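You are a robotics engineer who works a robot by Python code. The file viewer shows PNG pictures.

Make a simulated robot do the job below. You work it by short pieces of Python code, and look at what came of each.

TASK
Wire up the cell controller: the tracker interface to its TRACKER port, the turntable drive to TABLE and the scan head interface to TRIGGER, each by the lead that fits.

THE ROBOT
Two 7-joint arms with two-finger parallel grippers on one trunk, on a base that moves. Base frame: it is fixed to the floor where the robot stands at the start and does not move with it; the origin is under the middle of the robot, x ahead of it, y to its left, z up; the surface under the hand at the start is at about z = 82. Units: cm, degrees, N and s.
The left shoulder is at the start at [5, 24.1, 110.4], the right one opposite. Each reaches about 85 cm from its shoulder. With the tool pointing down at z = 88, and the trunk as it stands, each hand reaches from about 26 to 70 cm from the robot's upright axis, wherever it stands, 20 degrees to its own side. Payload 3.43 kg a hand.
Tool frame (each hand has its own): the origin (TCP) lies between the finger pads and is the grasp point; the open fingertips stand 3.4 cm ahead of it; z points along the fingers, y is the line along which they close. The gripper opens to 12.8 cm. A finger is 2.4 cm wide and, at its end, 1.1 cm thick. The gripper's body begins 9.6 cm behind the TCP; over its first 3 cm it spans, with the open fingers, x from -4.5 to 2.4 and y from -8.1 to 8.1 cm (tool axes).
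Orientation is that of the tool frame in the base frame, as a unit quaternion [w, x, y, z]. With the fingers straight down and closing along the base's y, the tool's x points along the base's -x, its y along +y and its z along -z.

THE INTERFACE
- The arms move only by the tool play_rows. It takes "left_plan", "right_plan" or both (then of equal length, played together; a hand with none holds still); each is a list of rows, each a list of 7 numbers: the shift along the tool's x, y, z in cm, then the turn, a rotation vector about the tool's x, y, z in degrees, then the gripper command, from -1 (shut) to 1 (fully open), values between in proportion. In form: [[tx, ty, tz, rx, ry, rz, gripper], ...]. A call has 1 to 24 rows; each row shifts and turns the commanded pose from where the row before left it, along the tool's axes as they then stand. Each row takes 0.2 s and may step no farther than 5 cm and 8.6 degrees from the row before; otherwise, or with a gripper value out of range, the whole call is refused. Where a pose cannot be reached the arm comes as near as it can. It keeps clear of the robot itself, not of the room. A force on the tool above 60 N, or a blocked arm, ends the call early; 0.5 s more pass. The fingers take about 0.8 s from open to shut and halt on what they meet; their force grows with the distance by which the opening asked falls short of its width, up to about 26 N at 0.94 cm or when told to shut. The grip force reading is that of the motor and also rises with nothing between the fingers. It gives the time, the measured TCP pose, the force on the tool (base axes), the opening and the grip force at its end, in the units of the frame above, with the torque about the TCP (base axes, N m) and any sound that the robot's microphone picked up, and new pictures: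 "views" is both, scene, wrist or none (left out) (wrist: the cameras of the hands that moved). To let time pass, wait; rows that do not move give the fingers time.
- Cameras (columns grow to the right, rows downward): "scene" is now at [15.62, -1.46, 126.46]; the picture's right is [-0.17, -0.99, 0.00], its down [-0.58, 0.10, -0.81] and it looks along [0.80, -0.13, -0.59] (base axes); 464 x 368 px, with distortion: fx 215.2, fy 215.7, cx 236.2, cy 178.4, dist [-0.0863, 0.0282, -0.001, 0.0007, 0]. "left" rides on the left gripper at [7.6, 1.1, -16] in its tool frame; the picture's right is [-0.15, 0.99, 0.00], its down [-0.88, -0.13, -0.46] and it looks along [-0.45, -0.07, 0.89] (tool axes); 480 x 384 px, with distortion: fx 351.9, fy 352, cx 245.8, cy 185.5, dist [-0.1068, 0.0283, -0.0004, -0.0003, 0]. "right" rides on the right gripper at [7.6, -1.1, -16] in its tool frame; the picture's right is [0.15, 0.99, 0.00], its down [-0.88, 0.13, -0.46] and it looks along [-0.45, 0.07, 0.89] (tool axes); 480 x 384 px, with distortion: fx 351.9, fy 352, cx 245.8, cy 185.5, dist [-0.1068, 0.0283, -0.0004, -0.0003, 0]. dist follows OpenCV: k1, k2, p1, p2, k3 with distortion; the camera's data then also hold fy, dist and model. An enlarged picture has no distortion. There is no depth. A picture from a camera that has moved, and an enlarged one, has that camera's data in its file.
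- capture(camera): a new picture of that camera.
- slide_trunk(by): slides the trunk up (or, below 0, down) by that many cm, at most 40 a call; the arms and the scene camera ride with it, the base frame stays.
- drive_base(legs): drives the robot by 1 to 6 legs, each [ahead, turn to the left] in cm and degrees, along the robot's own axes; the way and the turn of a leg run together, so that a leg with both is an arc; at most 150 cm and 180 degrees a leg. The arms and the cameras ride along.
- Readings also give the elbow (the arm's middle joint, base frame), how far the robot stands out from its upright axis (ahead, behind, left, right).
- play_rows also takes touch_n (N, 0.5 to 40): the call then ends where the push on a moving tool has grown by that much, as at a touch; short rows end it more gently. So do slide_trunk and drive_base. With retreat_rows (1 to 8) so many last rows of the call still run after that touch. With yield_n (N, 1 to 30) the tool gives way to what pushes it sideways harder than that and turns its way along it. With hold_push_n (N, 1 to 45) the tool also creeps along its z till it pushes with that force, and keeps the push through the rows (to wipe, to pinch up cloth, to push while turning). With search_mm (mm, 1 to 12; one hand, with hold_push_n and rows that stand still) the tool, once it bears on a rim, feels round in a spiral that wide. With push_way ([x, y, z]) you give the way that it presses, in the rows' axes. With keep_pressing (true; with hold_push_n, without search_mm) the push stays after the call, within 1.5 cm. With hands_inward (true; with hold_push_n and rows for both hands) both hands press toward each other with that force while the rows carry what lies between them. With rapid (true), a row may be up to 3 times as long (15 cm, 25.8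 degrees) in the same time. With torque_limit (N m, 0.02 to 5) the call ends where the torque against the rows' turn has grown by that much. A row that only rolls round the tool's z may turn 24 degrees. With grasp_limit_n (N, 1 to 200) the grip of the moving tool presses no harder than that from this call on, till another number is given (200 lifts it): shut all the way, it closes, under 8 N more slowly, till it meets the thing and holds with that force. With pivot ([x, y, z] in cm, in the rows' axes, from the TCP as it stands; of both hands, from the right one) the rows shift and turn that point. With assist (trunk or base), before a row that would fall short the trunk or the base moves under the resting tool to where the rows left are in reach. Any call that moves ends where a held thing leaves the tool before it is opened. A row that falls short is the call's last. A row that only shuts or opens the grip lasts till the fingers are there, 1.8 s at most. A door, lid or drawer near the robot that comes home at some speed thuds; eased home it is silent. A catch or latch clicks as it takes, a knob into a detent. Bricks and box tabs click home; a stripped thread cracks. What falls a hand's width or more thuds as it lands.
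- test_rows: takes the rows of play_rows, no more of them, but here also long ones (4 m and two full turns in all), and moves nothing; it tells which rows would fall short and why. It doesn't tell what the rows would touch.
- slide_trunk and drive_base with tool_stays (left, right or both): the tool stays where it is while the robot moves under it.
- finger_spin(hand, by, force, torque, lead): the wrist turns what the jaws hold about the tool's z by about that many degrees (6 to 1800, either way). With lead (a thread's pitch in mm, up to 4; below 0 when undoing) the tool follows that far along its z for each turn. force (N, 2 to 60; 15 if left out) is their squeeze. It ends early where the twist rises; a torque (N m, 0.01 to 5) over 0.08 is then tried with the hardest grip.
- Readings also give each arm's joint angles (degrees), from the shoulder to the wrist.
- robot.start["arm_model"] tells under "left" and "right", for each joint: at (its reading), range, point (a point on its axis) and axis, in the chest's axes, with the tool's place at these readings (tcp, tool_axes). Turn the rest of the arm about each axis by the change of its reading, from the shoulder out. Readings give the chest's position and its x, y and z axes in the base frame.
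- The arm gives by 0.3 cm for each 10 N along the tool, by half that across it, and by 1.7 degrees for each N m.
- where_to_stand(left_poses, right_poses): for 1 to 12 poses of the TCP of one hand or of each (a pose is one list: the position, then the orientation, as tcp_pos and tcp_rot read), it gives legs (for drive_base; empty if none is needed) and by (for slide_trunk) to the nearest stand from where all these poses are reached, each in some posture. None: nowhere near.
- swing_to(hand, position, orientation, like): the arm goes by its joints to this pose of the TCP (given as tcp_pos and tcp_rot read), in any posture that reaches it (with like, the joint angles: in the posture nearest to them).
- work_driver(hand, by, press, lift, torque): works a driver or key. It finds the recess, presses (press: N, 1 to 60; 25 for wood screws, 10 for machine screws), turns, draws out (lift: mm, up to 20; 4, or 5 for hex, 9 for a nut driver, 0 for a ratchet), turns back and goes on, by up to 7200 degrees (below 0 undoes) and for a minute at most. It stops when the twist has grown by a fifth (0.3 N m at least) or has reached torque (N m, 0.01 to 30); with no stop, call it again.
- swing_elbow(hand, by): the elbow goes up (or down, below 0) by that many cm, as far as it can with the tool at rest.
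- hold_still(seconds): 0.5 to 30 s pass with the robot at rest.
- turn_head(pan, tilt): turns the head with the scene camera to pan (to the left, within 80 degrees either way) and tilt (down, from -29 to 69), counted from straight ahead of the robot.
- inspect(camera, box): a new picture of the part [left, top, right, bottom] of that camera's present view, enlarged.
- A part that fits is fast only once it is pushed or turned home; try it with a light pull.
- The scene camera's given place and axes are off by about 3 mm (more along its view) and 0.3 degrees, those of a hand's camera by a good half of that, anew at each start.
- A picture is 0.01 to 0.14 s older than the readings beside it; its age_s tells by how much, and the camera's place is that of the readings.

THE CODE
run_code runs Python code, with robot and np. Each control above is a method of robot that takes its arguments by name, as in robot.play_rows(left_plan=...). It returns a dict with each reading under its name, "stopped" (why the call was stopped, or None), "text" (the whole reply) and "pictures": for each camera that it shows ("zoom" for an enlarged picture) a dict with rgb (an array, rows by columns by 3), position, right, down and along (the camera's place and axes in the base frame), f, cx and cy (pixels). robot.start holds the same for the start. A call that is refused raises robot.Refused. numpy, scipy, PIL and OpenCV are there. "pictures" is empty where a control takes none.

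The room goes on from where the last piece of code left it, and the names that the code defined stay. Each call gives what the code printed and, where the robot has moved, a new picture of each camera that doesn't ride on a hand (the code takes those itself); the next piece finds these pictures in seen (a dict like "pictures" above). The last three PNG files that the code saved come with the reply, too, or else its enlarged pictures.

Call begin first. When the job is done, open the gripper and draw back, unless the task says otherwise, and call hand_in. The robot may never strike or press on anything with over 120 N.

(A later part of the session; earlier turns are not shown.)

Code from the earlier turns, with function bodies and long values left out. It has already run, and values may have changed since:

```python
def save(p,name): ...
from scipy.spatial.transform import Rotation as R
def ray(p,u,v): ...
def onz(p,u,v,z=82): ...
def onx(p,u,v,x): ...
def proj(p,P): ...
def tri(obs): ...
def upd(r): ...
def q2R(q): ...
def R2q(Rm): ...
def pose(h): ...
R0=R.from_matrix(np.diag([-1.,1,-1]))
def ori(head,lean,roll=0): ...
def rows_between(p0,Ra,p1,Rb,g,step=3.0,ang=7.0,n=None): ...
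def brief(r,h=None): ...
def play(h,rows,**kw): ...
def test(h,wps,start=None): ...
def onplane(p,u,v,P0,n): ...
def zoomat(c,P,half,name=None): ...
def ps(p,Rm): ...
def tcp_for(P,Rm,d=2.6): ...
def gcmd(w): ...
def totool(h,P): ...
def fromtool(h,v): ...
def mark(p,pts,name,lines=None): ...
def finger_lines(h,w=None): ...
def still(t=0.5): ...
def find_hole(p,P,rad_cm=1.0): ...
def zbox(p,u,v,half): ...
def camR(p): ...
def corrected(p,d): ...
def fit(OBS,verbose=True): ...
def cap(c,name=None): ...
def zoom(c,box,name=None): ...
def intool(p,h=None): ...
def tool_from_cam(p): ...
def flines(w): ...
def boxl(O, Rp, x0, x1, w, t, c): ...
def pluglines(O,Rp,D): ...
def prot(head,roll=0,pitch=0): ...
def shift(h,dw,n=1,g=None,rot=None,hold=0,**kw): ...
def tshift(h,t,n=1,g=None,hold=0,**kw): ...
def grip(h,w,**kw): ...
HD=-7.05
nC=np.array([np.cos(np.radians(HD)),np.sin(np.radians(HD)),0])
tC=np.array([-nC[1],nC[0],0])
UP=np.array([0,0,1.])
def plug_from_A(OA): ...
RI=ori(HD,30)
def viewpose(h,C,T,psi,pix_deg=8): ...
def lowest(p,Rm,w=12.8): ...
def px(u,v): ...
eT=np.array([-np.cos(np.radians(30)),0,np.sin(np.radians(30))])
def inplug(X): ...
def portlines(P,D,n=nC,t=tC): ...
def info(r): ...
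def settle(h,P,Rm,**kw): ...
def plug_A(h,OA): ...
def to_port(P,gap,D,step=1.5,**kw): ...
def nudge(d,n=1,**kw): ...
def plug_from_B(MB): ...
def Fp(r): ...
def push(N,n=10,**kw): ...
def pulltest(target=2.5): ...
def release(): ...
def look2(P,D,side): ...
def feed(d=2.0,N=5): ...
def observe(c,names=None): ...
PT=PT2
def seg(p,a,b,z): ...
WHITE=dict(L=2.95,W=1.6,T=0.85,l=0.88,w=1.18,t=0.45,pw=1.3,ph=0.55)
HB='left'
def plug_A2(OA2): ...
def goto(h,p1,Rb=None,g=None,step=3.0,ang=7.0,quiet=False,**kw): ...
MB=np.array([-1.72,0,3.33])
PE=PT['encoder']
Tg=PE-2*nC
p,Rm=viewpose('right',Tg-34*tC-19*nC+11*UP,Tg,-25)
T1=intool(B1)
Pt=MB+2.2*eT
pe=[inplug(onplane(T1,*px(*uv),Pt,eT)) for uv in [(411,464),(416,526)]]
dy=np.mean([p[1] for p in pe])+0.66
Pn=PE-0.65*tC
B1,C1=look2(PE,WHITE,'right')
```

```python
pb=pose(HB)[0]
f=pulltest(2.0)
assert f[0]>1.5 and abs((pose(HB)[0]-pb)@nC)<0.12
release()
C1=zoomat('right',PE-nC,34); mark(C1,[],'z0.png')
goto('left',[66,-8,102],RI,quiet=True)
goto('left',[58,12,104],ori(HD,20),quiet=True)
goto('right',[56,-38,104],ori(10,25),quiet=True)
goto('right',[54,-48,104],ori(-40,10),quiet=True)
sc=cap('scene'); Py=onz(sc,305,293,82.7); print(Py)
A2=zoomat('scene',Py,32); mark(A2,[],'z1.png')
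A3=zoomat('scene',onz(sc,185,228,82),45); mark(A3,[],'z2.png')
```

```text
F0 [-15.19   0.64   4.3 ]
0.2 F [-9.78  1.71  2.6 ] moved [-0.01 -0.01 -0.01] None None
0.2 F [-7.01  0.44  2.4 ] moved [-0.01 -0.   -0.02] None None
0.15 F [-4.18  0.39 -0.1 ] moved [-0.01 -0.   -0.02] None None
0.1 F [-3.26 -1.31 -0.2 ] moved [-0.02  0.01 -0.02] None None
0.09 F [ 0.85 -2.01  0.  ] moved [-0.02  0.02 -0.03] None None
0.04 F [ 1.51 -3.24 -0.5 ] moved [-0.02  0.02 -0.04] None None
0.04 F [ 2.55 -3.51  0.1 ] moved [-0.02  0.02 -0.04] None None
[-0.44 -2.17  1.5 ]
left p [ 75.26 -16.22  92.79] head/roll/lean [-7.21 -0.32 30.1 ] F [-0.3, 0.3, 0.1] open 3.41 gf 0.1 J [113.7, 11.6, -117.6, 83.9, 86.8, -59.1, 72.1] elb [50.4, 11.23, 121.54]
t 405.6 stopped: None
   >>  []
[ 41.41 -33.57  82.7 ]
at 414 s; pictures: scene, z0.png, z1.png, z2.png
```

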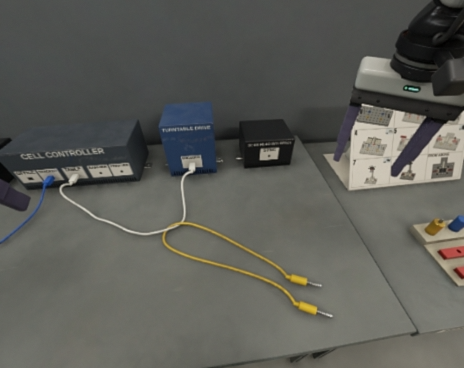

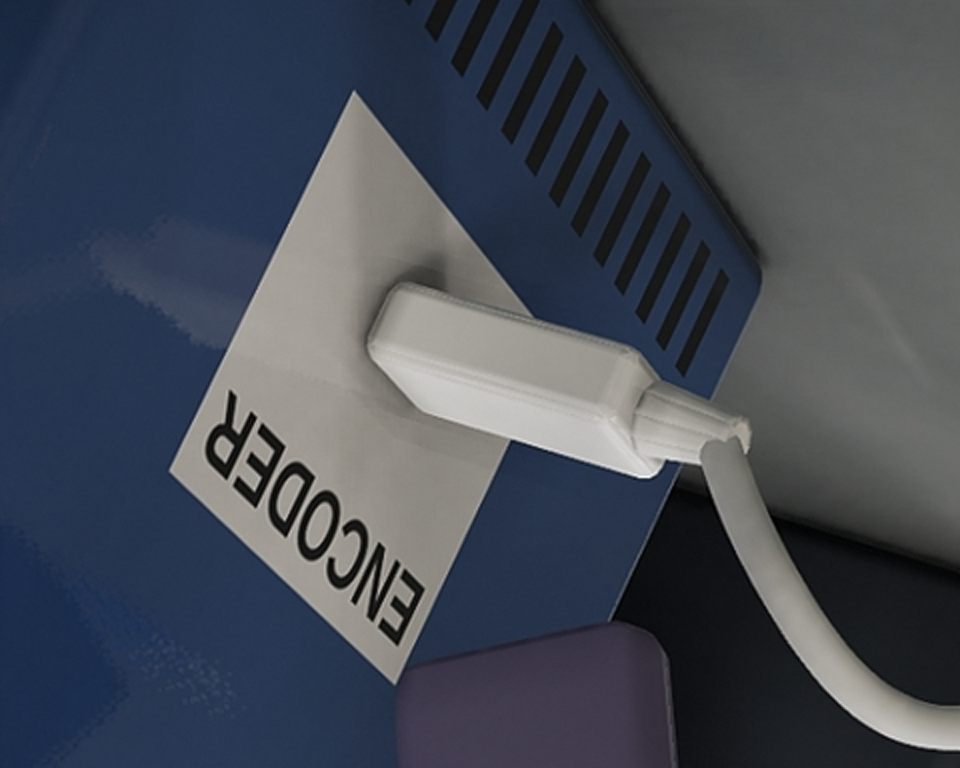

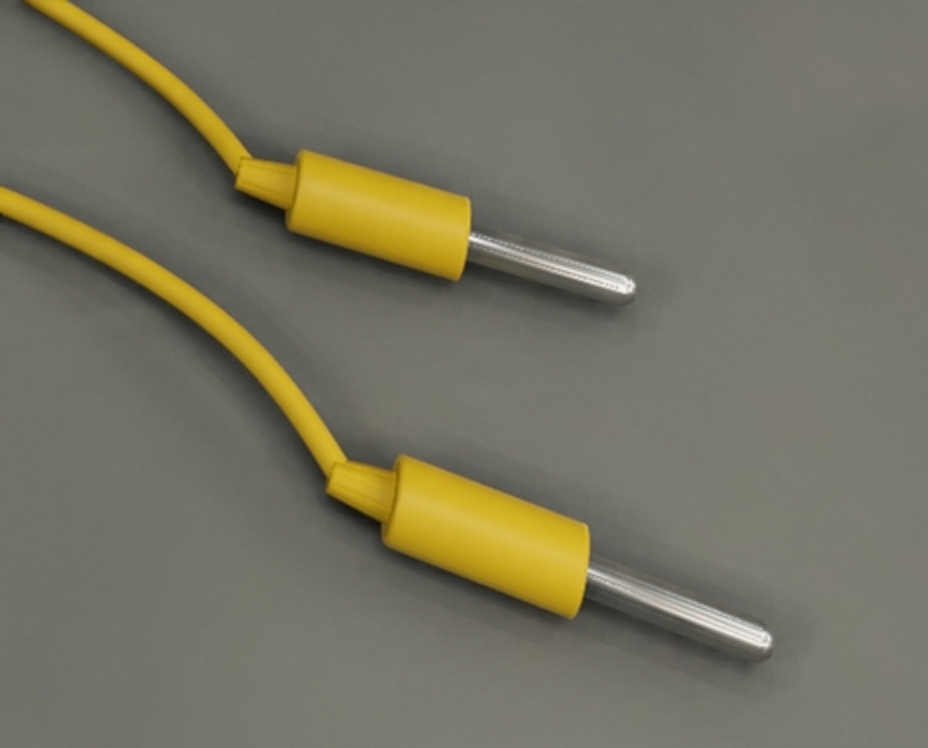

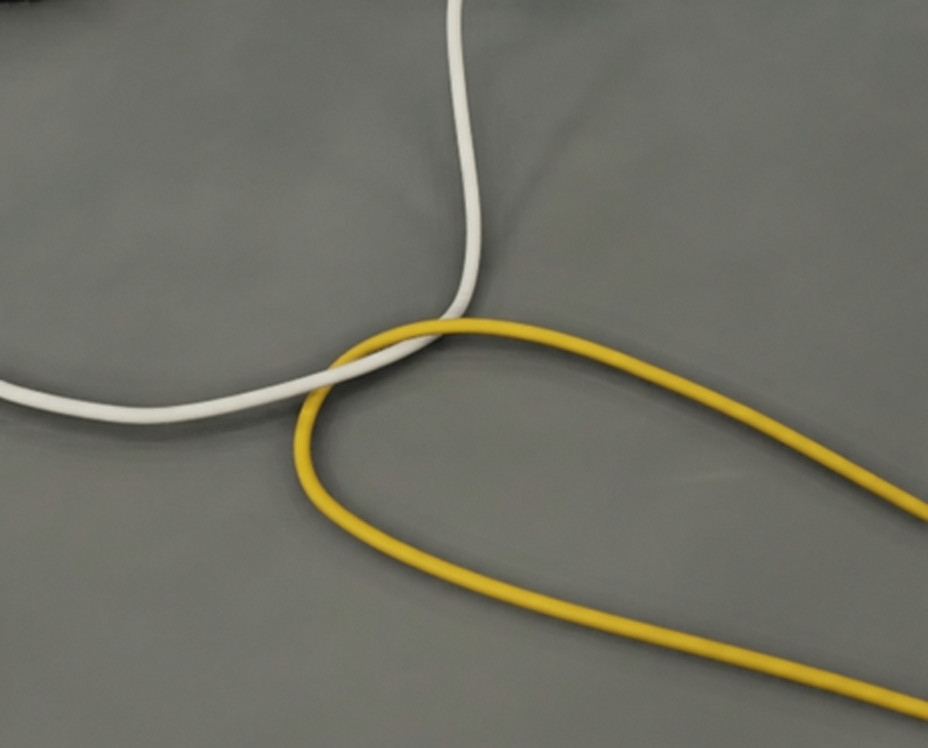

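```python
print('y1',seg(A2,(295,192),(466,239),82.75),seg(A2,(466,241),(635,290),82.75),seg(A2,(390,175),(368,257),82.75))
print('y2',seg(A2,(393,500),(583,571),82.75),seg(A2,(586,574),(772,647),82.75))
b,a,ln,_=seg(A2,(295,192),(466,239),82.75); hd=seg(A2,(295,192),(635,290),82.75)[3]
LEAN=15
eT=np.array([-np.cos(np.radians(LEAN)),0,np.sin(np.radians(LEAN))]); uT=np.array([-np.sin(np.radians(LEAN)),0,-np.cos(np.radians(LEAN))])
RpB=R0.inv()*R.from_euler('y',LEAN,degrees=True); RI=ori(HD,LEAN)
MB=np.array([-1.6,0,3.48])
YEL=dict(L=3.0,W=1.5,T=1.5,l=3.0,w=0.6,t=0.6,pw=0.72,ph=0.72)
Rg=ori(hd,LEAN); Pg=a-Rg.apply(MB); print(Pg,hd)
test('left',[([55,-10,102],ori(-60,15)),(Pg+10*UP,Rg),(Pg,Rg),(Pg+12*UP,Rg),([60,-8,98],ori(-30,LEAN)),(PT['trigger']-RI.apply(MB),RI)])
```

```text
y1 (array([ 44.74, -32.13,  82.75]), array([ 43.24, -34.75,  82.75]), np.float64(3.013572943621115), np.float64(-119.74715363247836)) (array([ 43.21, -34.73,  82.75]), array([ 41.74, -37.22,  82.75]), np.float64(2.890041525884895), np.float64(-120.6202533533685)) (array([ 44.6 , -33.94,  82.75]), array([ 43.38, -32.91,  82.75]), np.float64(1.6022627097392212), np.float64(139.6820656659196))
y2 (array([ 39.75, -31.57,  82.75]), array([ 38.07, -34.09,  82.75]), np.float64(3.0246466577608606), np.float64(-123.70796694211529)) (array([ 38.02, -34.11,  82.75]), array([ 36.4 , -36.45,  82.75]), np.float64(2.8426767128090926), np.float64(-124.70857070126861))
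[ 44.49 -32.64  85.7 ] -120.51894655531598
every row is in reach
at 414 s; pictures: scene
```

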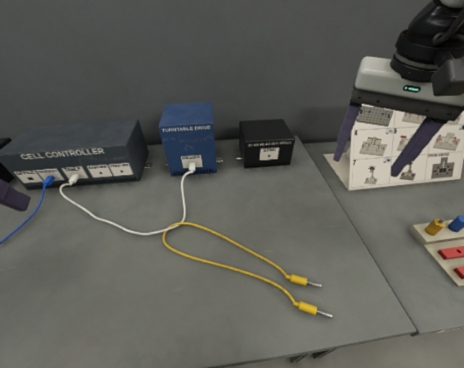

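```python
HB='left'
goto('right',[48,-60,112],ori(-40,15),quiet=True)
goto('left',[55,-10,102],ori(-60,15),g=gcmd(3.0),quiet=True)
goto('left',Pg+10*UP,Rg,quiet=True)
goto('left',Pg+2.5*UP,Rg,step=1.5)
still()
def cyl(O,Rp,D):
    O=np.array(O,float); L=[]
    for x,rad,c in ((-D['L'],D['W']/2,(255,0,0)),(0,D['W']/2,(255,0,0)),(D['l'],D['w']/2,(0,255,0)),(0,D['w']/2,(0,255,0))):
        V=[O+Rp.apply([x,rad*np.cos(t),rad*np.sin(t)]) for t in np.linspace(0,2*np.pi,17)]
        L+=[(V[i],V[i+1],c) for i in range(16)]
    L.append((O+Rp.apply([-D['L'],0,0]),O+Rp.apply([D['l'],0,0]),(0,255,255)))
    return L
def finger_low(h):
    return fromtool(h,[1.2,0,3.4])[2]-82
dz=fromtool('left',MB)[2]-82.76; print(dz,finger_low('left'))
A1=zoomat('left',fromtool('left',MB)-dz*UP,62); T1=intool(A1); mark(T1,[],'z0.png',flines(3.0)+cyl(MB-dz*uT,RpB,YEL))
```

```text
left p [ 44.56 -32.63  88.1 ] head/roll/lean [-120.44    0.06   15.4 ] F [0.2, -0.7, -0.6] open 3.01 gf 0.2 J [105.2, -4.9, -101.7, 94.5, 110.3, -61.9, -22.1] elb [50.77, 2.03, 117.5]
t 421.2 stopped: None
2.427713078886711 2.5236533806164516
at 422 s; pictures: scene, z0.png
```

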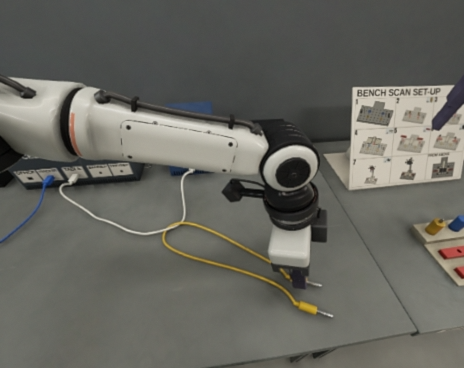

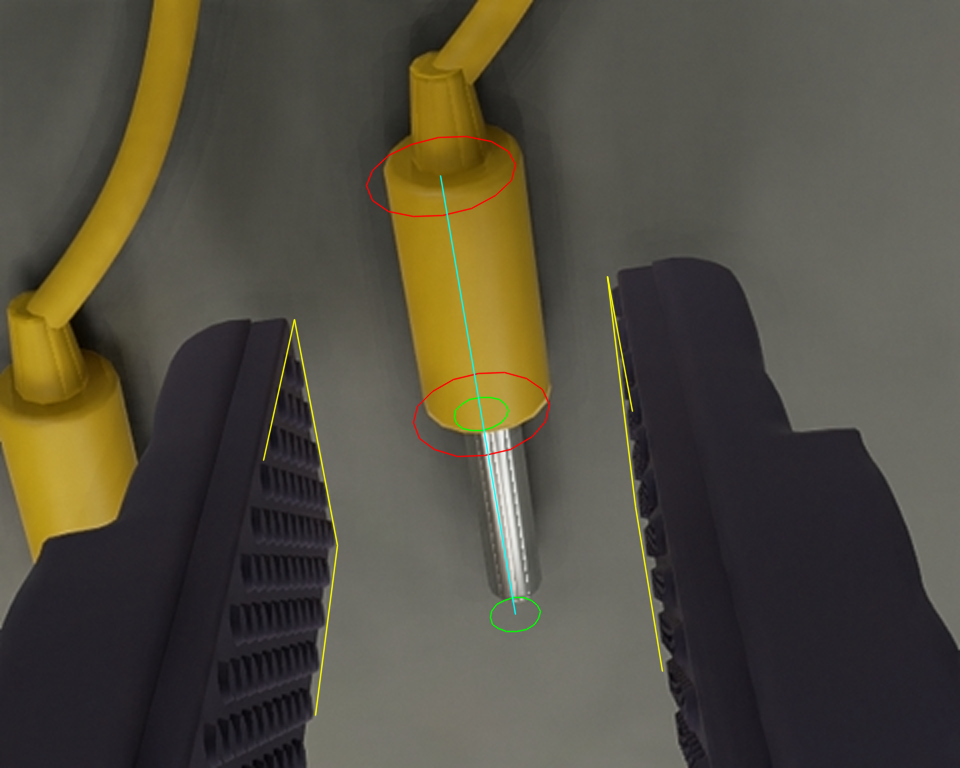

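```python
YEL.update(W=1.42,T=1.42,l=2.9,w=0.58,t=0.58)
nudge([-0.25,0.1,-0.3],1)
r=nudge([0,0,-2.9],18,touch_n=3); brief(r,'left')
nudge([0,0,0.1],1); brief(still(),'left'); print(finger_low('left'))
A1=zoomat('left',fromtool('left',MB),62); T1=intool(A1); mark(T1,[],'z0.png',flines(3.0)+cyl(MB,RpB,YEL))
```

```text
left p [ 44.64 -32.58  85.6 ] head/roll/lean [-120.44    0.12   15.3 ] F [0.0, 0.7, -0.4] open 3.01 gf 0.0 J [103.5, -5.3, -104.7, 94.6, 108.6, -59.1, -22.2] elb [51.33, 1.69, 116.5]
t 425.8 stopped: stopped in row 16 (left hand): the force on the tool changed by as much as was asked; the commanded pose now lies on the row's line, as far along as the tool got
left p [ 44.64 -32.57  85.74] head/roll/lean [-120.29    0.04   15.41] F [1.4, -1.1, 0.7] open 3.01 gf 0.1 J [103.6, -5.5, -104.5, 94.4, 108.7, -59.2, -22.2] elb [51.11, 1.22, 116.32]
t 426.6 stopped: None
0.14338480790888752
at 427 s; pictures: scene, z0.png
```

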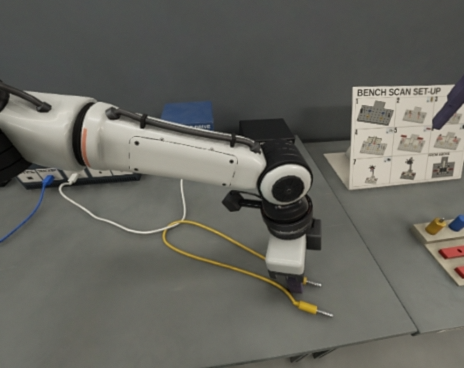

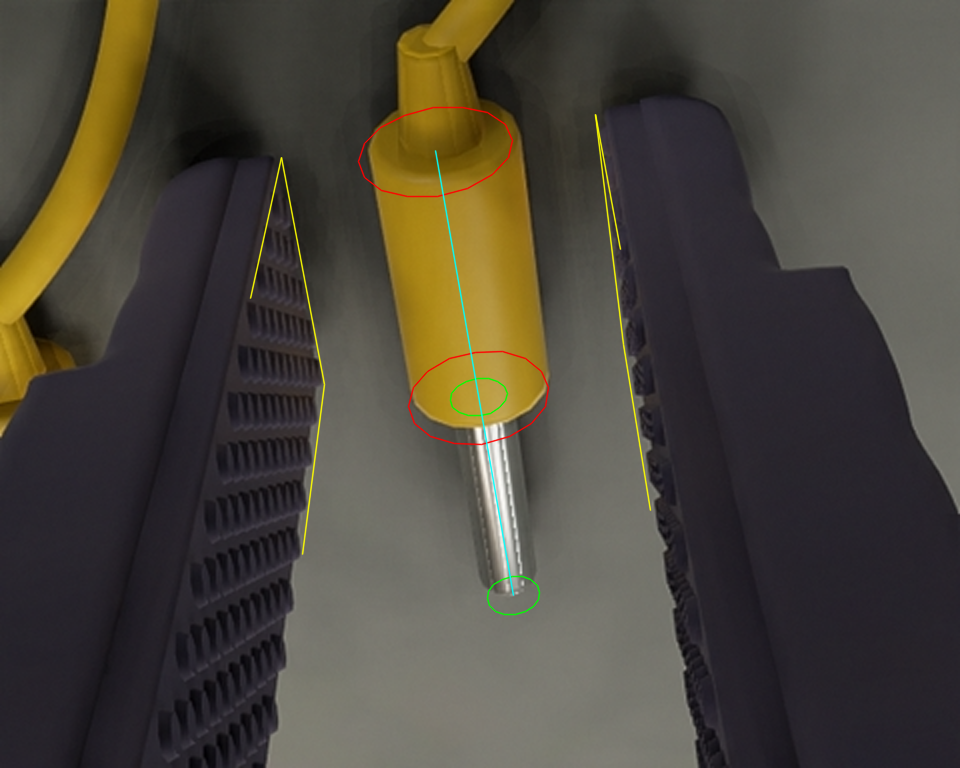

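```python
nudge([-0.1,0.03,-0.04],1,hold=1)
grip('left',1.9)
r=grip('left',0); brief(r,'left'); assert 1.1<r['left_opening']<1.6
nudge([0,0,4],6)
A1=zoomat('left',fromtool('left',MB),62); T1=intool(A1); mark(T1,[],'z0.png',cyl(MB,RpB,YEL))
test('left',[([52,-33,96],ori(-90,LEAN)),([63,-27,98],ori(-45,LEAN)),([68,-14,99],ori(-10,LEAN)),([70,3,96],RI)])
goto('left',[52,-33,96],ori(-90,LEAN),step=2,ang=5,quiet=True)
goto('left',[63,-27,98],ori(-45,LEAN),step=2,ang=5,quiet=True)
goto('left',[68,-14,99],ori(-10,LEAN),step=2,ang=5)
```

```text
left p [ 44.56 -32.59  85.68] head/roll/lean [-120.35    0.05   15.39] F [0.7, -0.6, 1.0] open 1.22 gf 26.4 J [103.5, -5.3, -104.5, 94.6, 108.6, -59.2, -22.2] elb [51.16, 1.56, 116.63]
t 428.3 stopped: None
every row is in reach
left p [ 68.14 -13.92  99.02] head/roll/lean [-9.79  0.36 14.96] F [-0.1, 0.8, -0.4] open 1.22 gf 26.1 J [127.2, 13.4, -120.5, 86.4, 115.5, -67.3, 56.6] elb [47.13, 12.16, 127.72]
t 436.0 stopped: None
at 436 s; pictures: scene, z0.png
```

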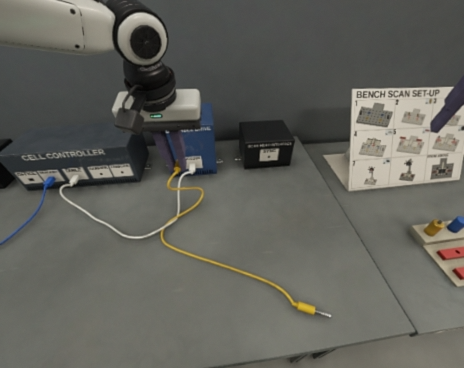

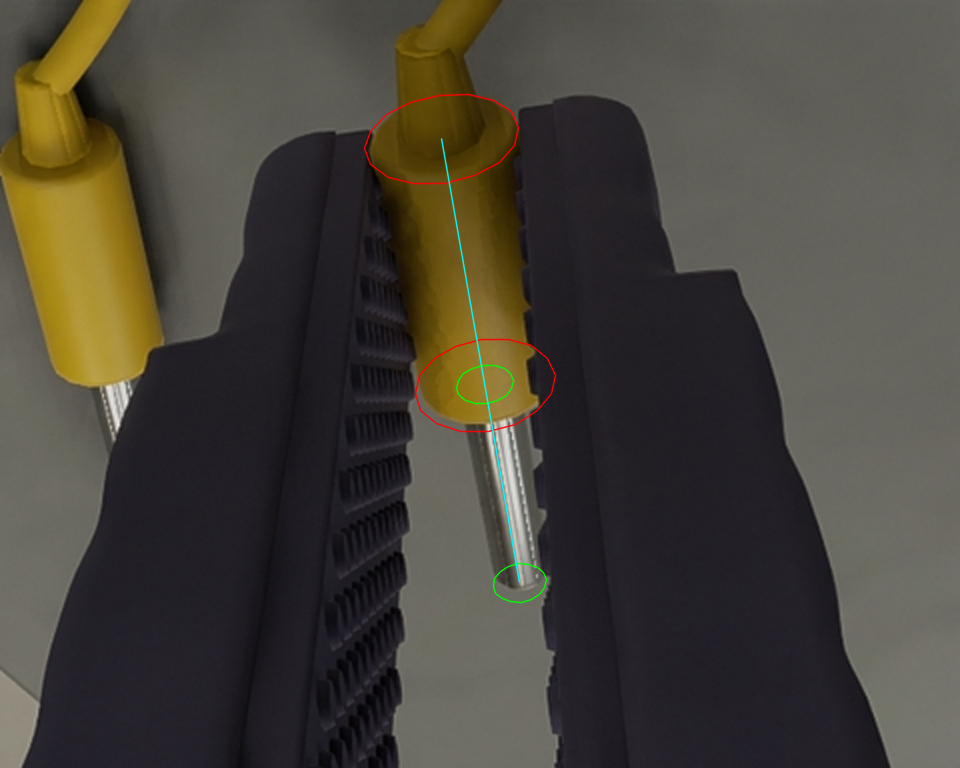

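```python
PG=PT['trigger']
goto('left',[70,3,96],RI,step=1.5,ang=5,quiet=True)
to_port(PG,2.5,YEL)
Tg=PG-3*nC
for psi in (-25,-45):
    p,Rm=viewpose('right',Tg-36*tC-13*nC+10*UP,Tg,psi)
    r=robot.test_rows(right_plan=rows_between(*pose('right'),[54,-35,106],ori(10,30),1,n=1)+rows_between(np.array([54,-35,106]),ori(10,30),p+6*UP-4*nC,Rm,1,n=3)+rows_between(p+6*UP-4*nC,Rm,p,Rm,1,n=1))
    print(psi,p,lowest(p,Rm,9),'wrist',p+Rm.apply([0,0,-23.6]),r['text'][:140])
still()
B1=zoomat('left',PG-3.5*nC,75); mark(intool(B1),[],'z1.png',cyl(MB,RpB,YEL))
```

```text
left p [74.6   4.11 89.41] head/roll/lean [-7.06  0.01 15.09] F [0.0, 0.7, 1.1] open 1.22 gf 26.0 J [113.5, 37.5, -122.4, 86.9, 99.7, -62.9, 42.4] elb [47.12, 24.49, 119.61]
t 440.5 stopped: None
-25 [ 68.83 -14.94  94.14] (array([ 52.31, -36.47,  89.74]), array([ 75.39,  -9.58, 112.14])) wrist [ 56.88 -31.14 106.45] every row is in reach
-45 [ 68.19 -14.75  93.67] (array([ 48.77, -35.6 ,  87.99]), array([ 74.77, -10.15, 110.94])) wrist [ 54.14 -30.33 104.48] every row is in reach
at 441 s; pictures: scene, z1.png
```

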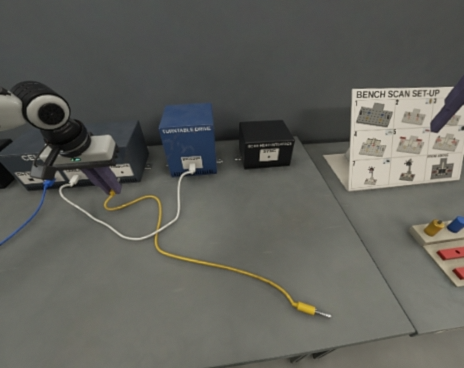

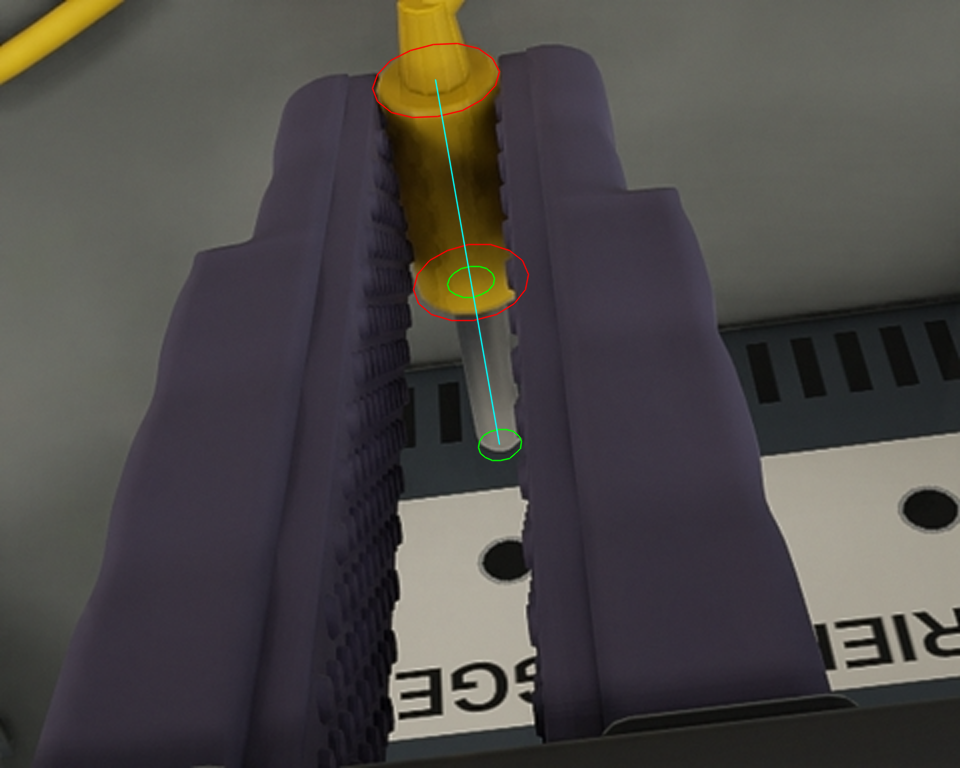

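```python
p,Rm=viewpose('right',Tg-36*tC-13*nC+11*UP,Tg,-25)
goto('right',[54,-35,106],ori(10,30),quiet=True)
goto('right',p+6*UP-4*nC,Rm,quiet=True); goto('right',p,Rm,quiet=True)
nudge([1.5,-0.05,0.0],3)
def look3(P,D,side):
    still(); O,Rp=plug_from_B(MB)
    B1=zoomat(HB,P-1.5*nC,50); mark(B1,[],'z1.png')
    C1=zoomat(side,(O+P)/2,36); mark(C1,[],'z0.png')
    print('port by readings',inplug(totool(HB,P)))
    return B1,C1
B1,C1=look3(PG,YEL,'right')
O,Rp=plug_from_B(MB); mark(C1,[PG],'z2.png',cyl(O,Rp,YEL))
```

```text
port by readings [3.91 0.09 0.08]
at 449 s; pictures: scene, z1.png, z0.png, z2.png
```

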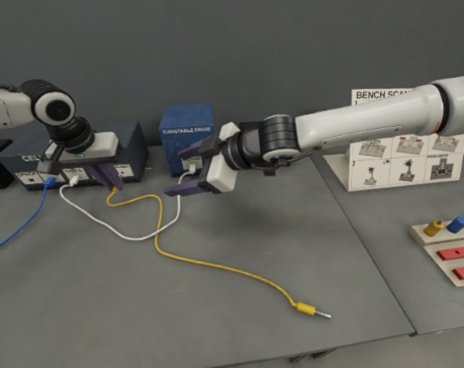

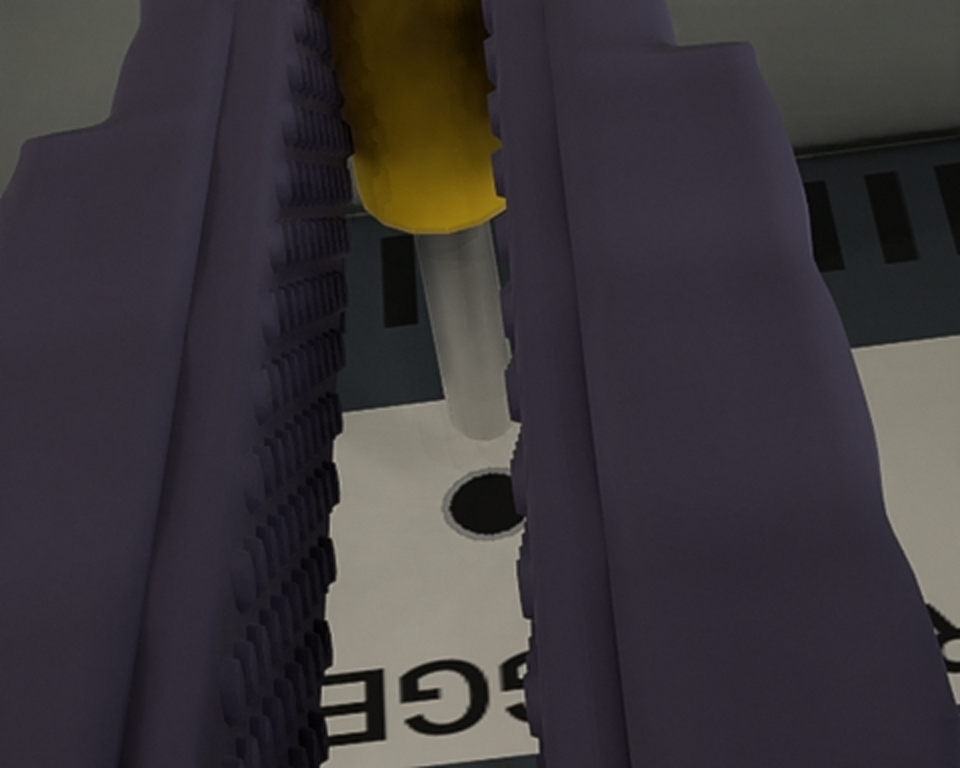

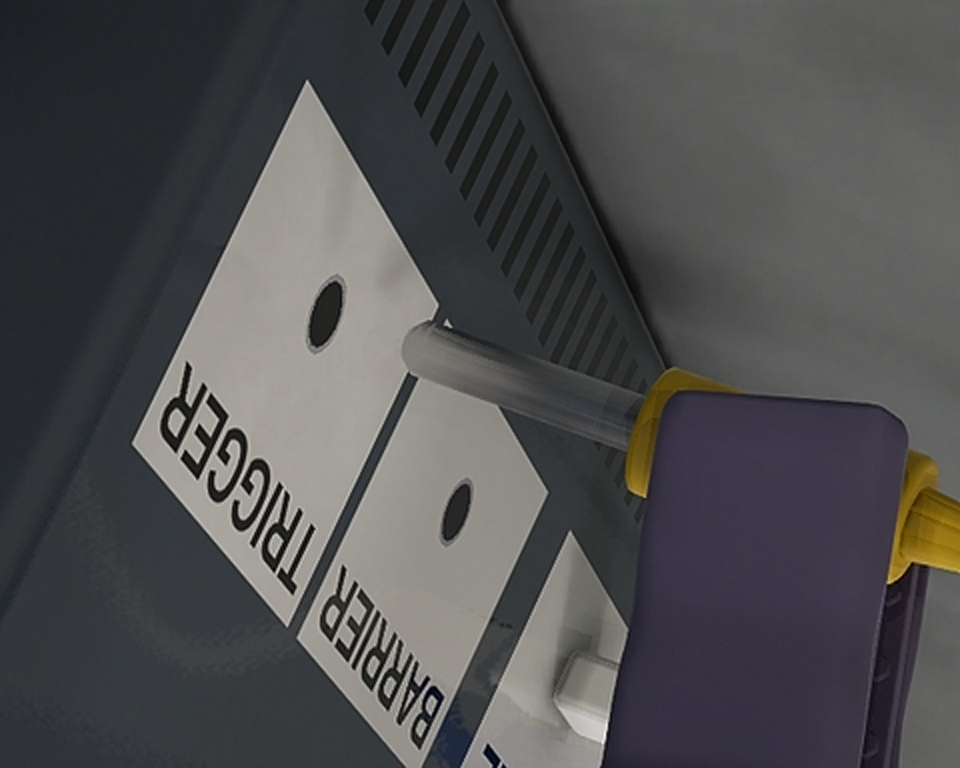

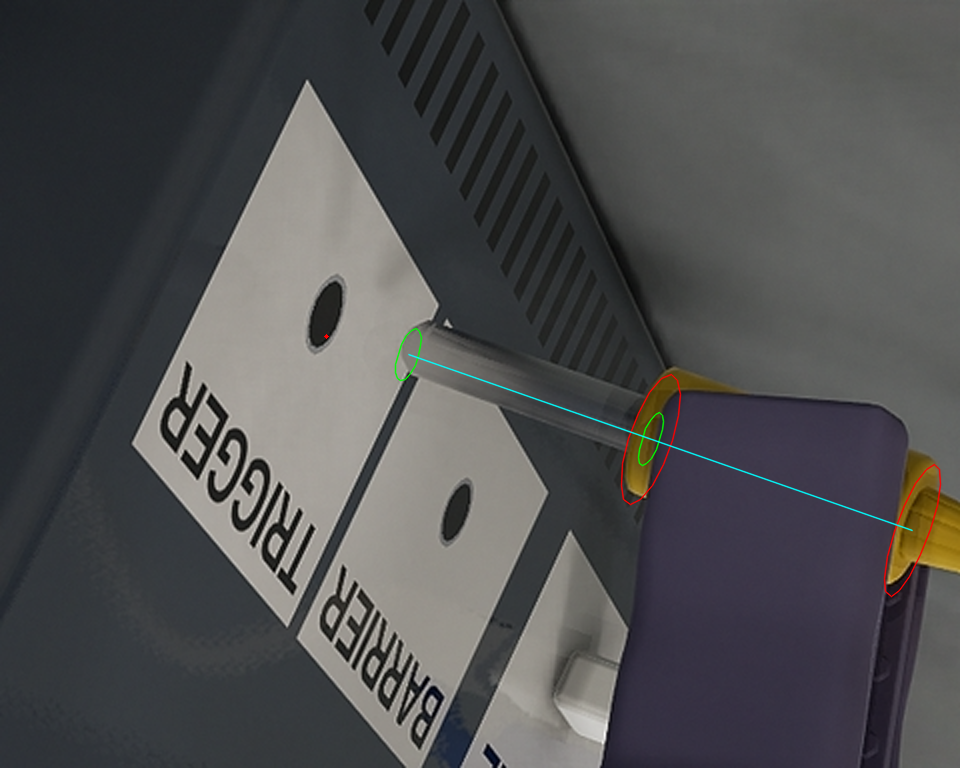

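```python
nudge([0.5,-0.04,-0.02],1)
feed(3.0)
B1,C1=look3(PG,YEL,'right')
```

```text
stopped in row 22 (left hand): the force on the tool changed by as much as was asked; the commanded pose now lies on the row's line, as far along as the tool got None
F [ 1.12  0.74 -1.6 ] moved [2.32 0.13 0.14]
port by readings [ 0.96  0.1  -0.05]
at 455 s; pictures: scene, z1.png, z0.png
```

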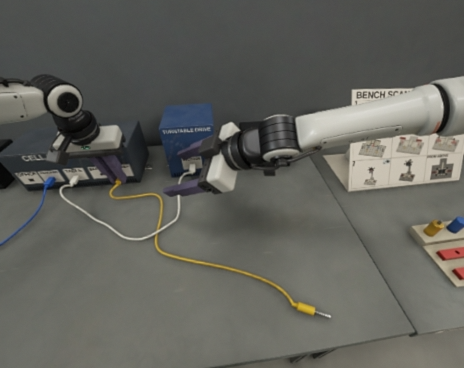

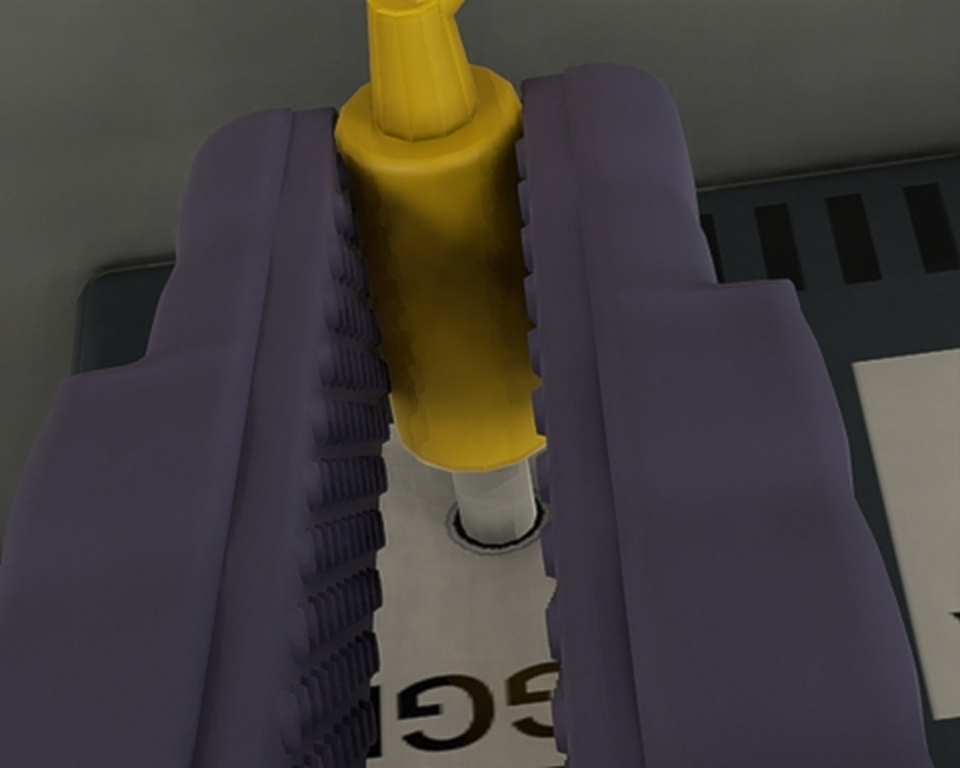

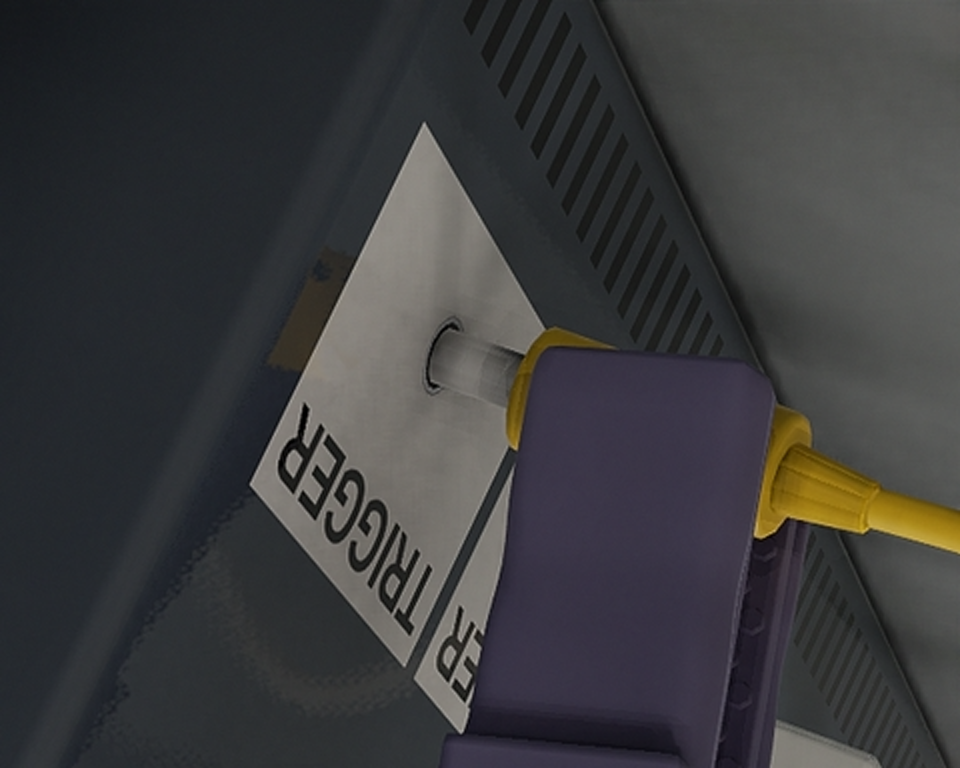

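```python
r=push(14,14)
B1,C1=look3(PG,YEL,'right')
```

```text
left p [79.94  3.23 89.45] head/roll/lean [-7.06 -0.03 14.39] F [-9.1, 0.9, 1.7] open 1.26 gf 25.5 J [107.0, 29.5, -118.0, 68.1, 103.6, -65.8, 32.4] elb [49.36, 20.36, 117.69]
t 458.1 stopped: None
   >> heard: snap [('heard', 'snap')]
moved [ 1.06 -0.05  0.01]
port by readings [-0.08  0.14 -0.04]
at 459 s; pictures: scene, z1.png, z0.png
```

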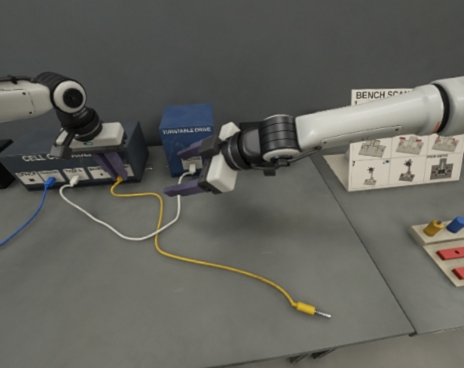

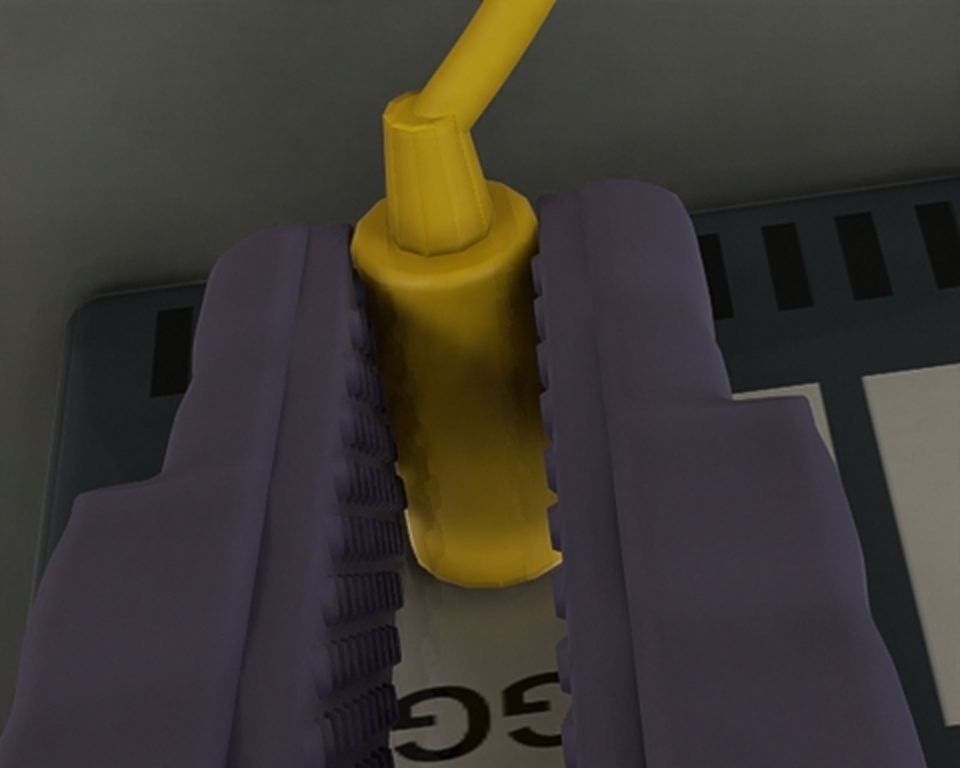

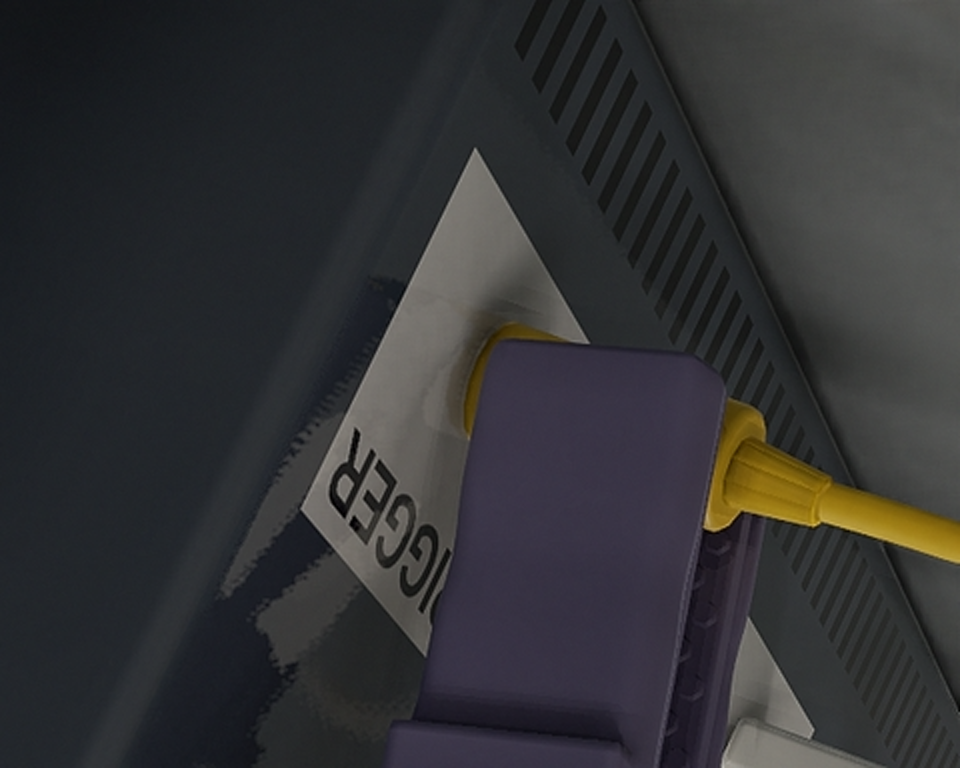

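```python
r=push(13,8)
pb=pose(HB)[0]
f=pulltest(2.0)
assert f[0]>1.5 and abs((pose(HB)[0]-pb)@nC)<0.12
release()
C1=zoomat('right',PG-nC,34); mark(C1,[],'z0.png')
goto('left',[60,12,104],ori(HD,20),quiet=True)
goto('right',[58,-30,104],ori(10,25),quiet=True)
goto('right',[54,-48,104],ori(-40,10),quiet=True)
sc=cap('scene'); Py=onz(sc,310,309,82.7); print(Py)
A2=zoomat('scene',Py,26); mark(A2,[],'z1.png')
```

```text
left p [80.04  3.19 89.48] head/roll/lean [-7.06 -0.05 14.17] F [-12.2, 1.5, 1.7] open 1.26 gf 26.0 J [106.7, 29.2, -117.8, 67.5, 103.8, -66.1, 32.0] elb [49.32, 20.26, 117.52]
t 460.4 stopped: None
   >>  []
moved [ 0.09 -0.03  0.03]
F0 [-12.73  -0.57   1.6 ]
0.2 F [-9.3  -0.55  0.8 ] moved [-0.02  0.01 -0.02] None None
0.19 F [-7.31 -0.4   0.8 ] moved [-0.02  0.01 -0.03] None None
0.16 F [-2.38 -1.91  0.  ] moved [-0.04  0.01 -0.05] None None
0.07 F [ 0.27 -0.57 -0.9 ] moved [-0.04 -0.08  0.07] None None
0.04 F [ 3.22 -0.81 -0.5 ] moved [-0.05 -0.08  0.06] None None
[ 0.12 -0.99  0.5 ]
left p [78.65  3.54 94.24] head/roll/lean [-7.17  0.03 15.2 ] F [0.0, -0.7, 0.3] open 3.37 gf 0.0 J [111.9, 32.2, -115.6, 72.8, 103.0, -70.3, 34.3] elb [48.07, 21.76, 120.06]
t 468.3 stopped: None
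   >>  []
[ 38.7  -33.37  82.7 ]
at 475 s; pictures: scene, z0.png, z1.png
```

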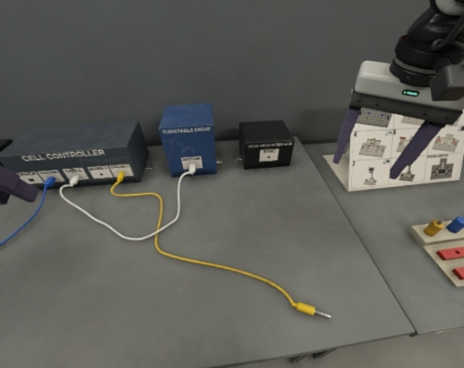

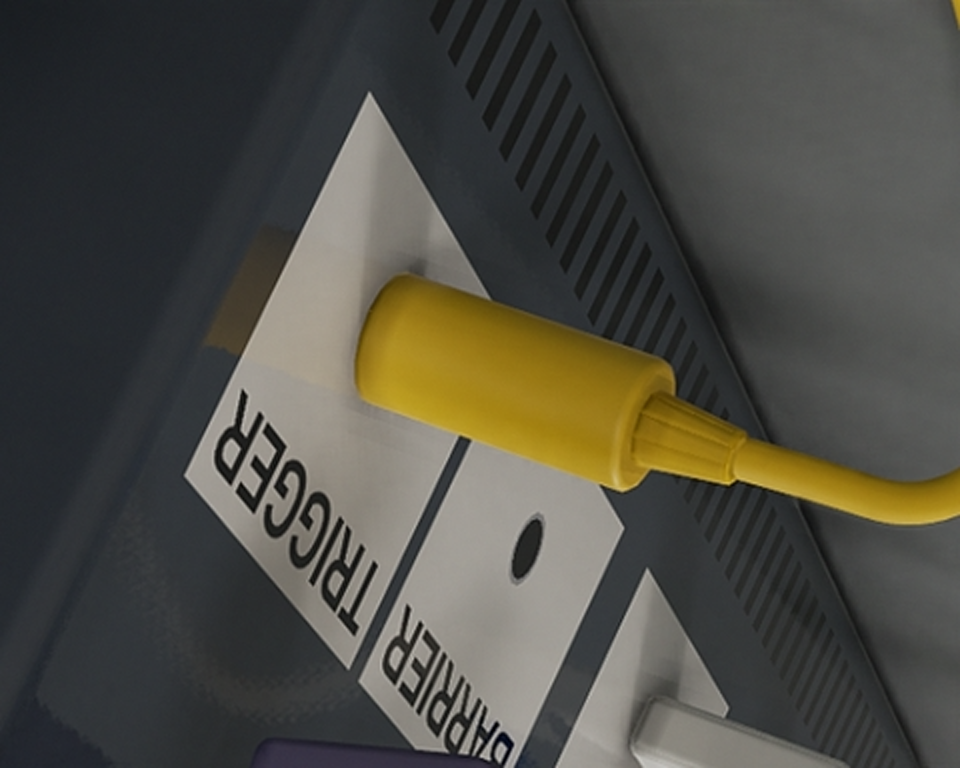

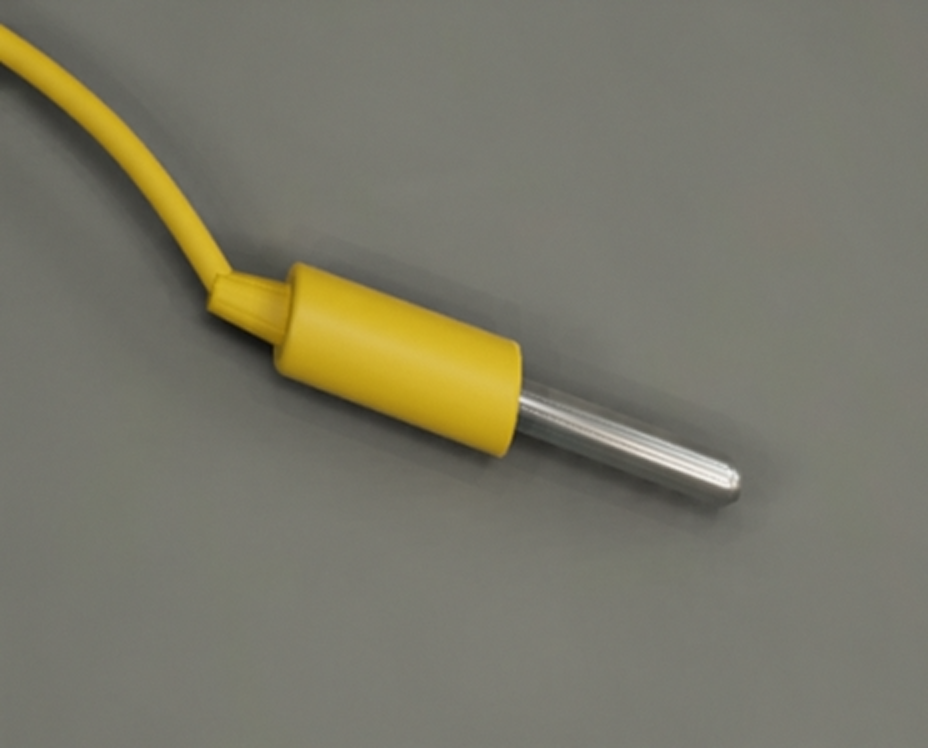

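```python
HB='right'
b,a,ln,_=seg(A2,(288,318),(512,401),82.72); hd=seg(A2,(288,318),(738,487),82.72)[3]; print(a,b,ln,hd)
Rg=ori(hd,LEAN); Pg=a-Rg.apply(MB)+np.array([0.1,0.2,0]); PS=PT['sync']; PS[2]=86.42
r=test('right',[([46,-36,100],ori(-90,15)),(Pg+10*UP,Rg),(Pg,Rg),(Pg+10*UP,Rg),([52,-38,95],ori(-70,LEAN)),([66,-39,93],ori(-15,LEAN)),(PS-RI.apply(MB),RI)])
if 'every row' in r['text']:
    goto('right',[46,-36,100],ori(-90,15),g=gcmd(3.0),quiet=True)
    goto('right',Pg+10*UP,Rg,quiet=True)
    goto('right',Pg+2.5*UP,Rg,step=1.5)
    still()
    dz=fromtool('right',MB)[2]-82.72; print(dz,finger_low('right'))
    A1=zoomat('right',fromtool('right',MB)-dz*UP,62); T1=intool(A1); mark(T1,[],'z0.png',flines(3.0)+cyl(MB-dz*uT,RpB,YEL))
```

```text
[ 38.15 -33.89  82.72] [ 39.8  -31.4   82.72] 2.9852747507034363 -123.72364308799675
every row is in reach
right p [ 39.65 -31.55  88.22] head/roll/lean [-123.61   -0.38   15.05] F [0.3, -0.6, -0.5] open 2.98 gf 0.0 J [132.1, 19.6, -128.4, 132.5, -60.3, 63.5, 26.0] elb [40.15, -50.12, 129.61]
t 480.1 stopped: None
2.571002985905281 2.645528779502456
at 481 s; pictures: scene, z0.png
```

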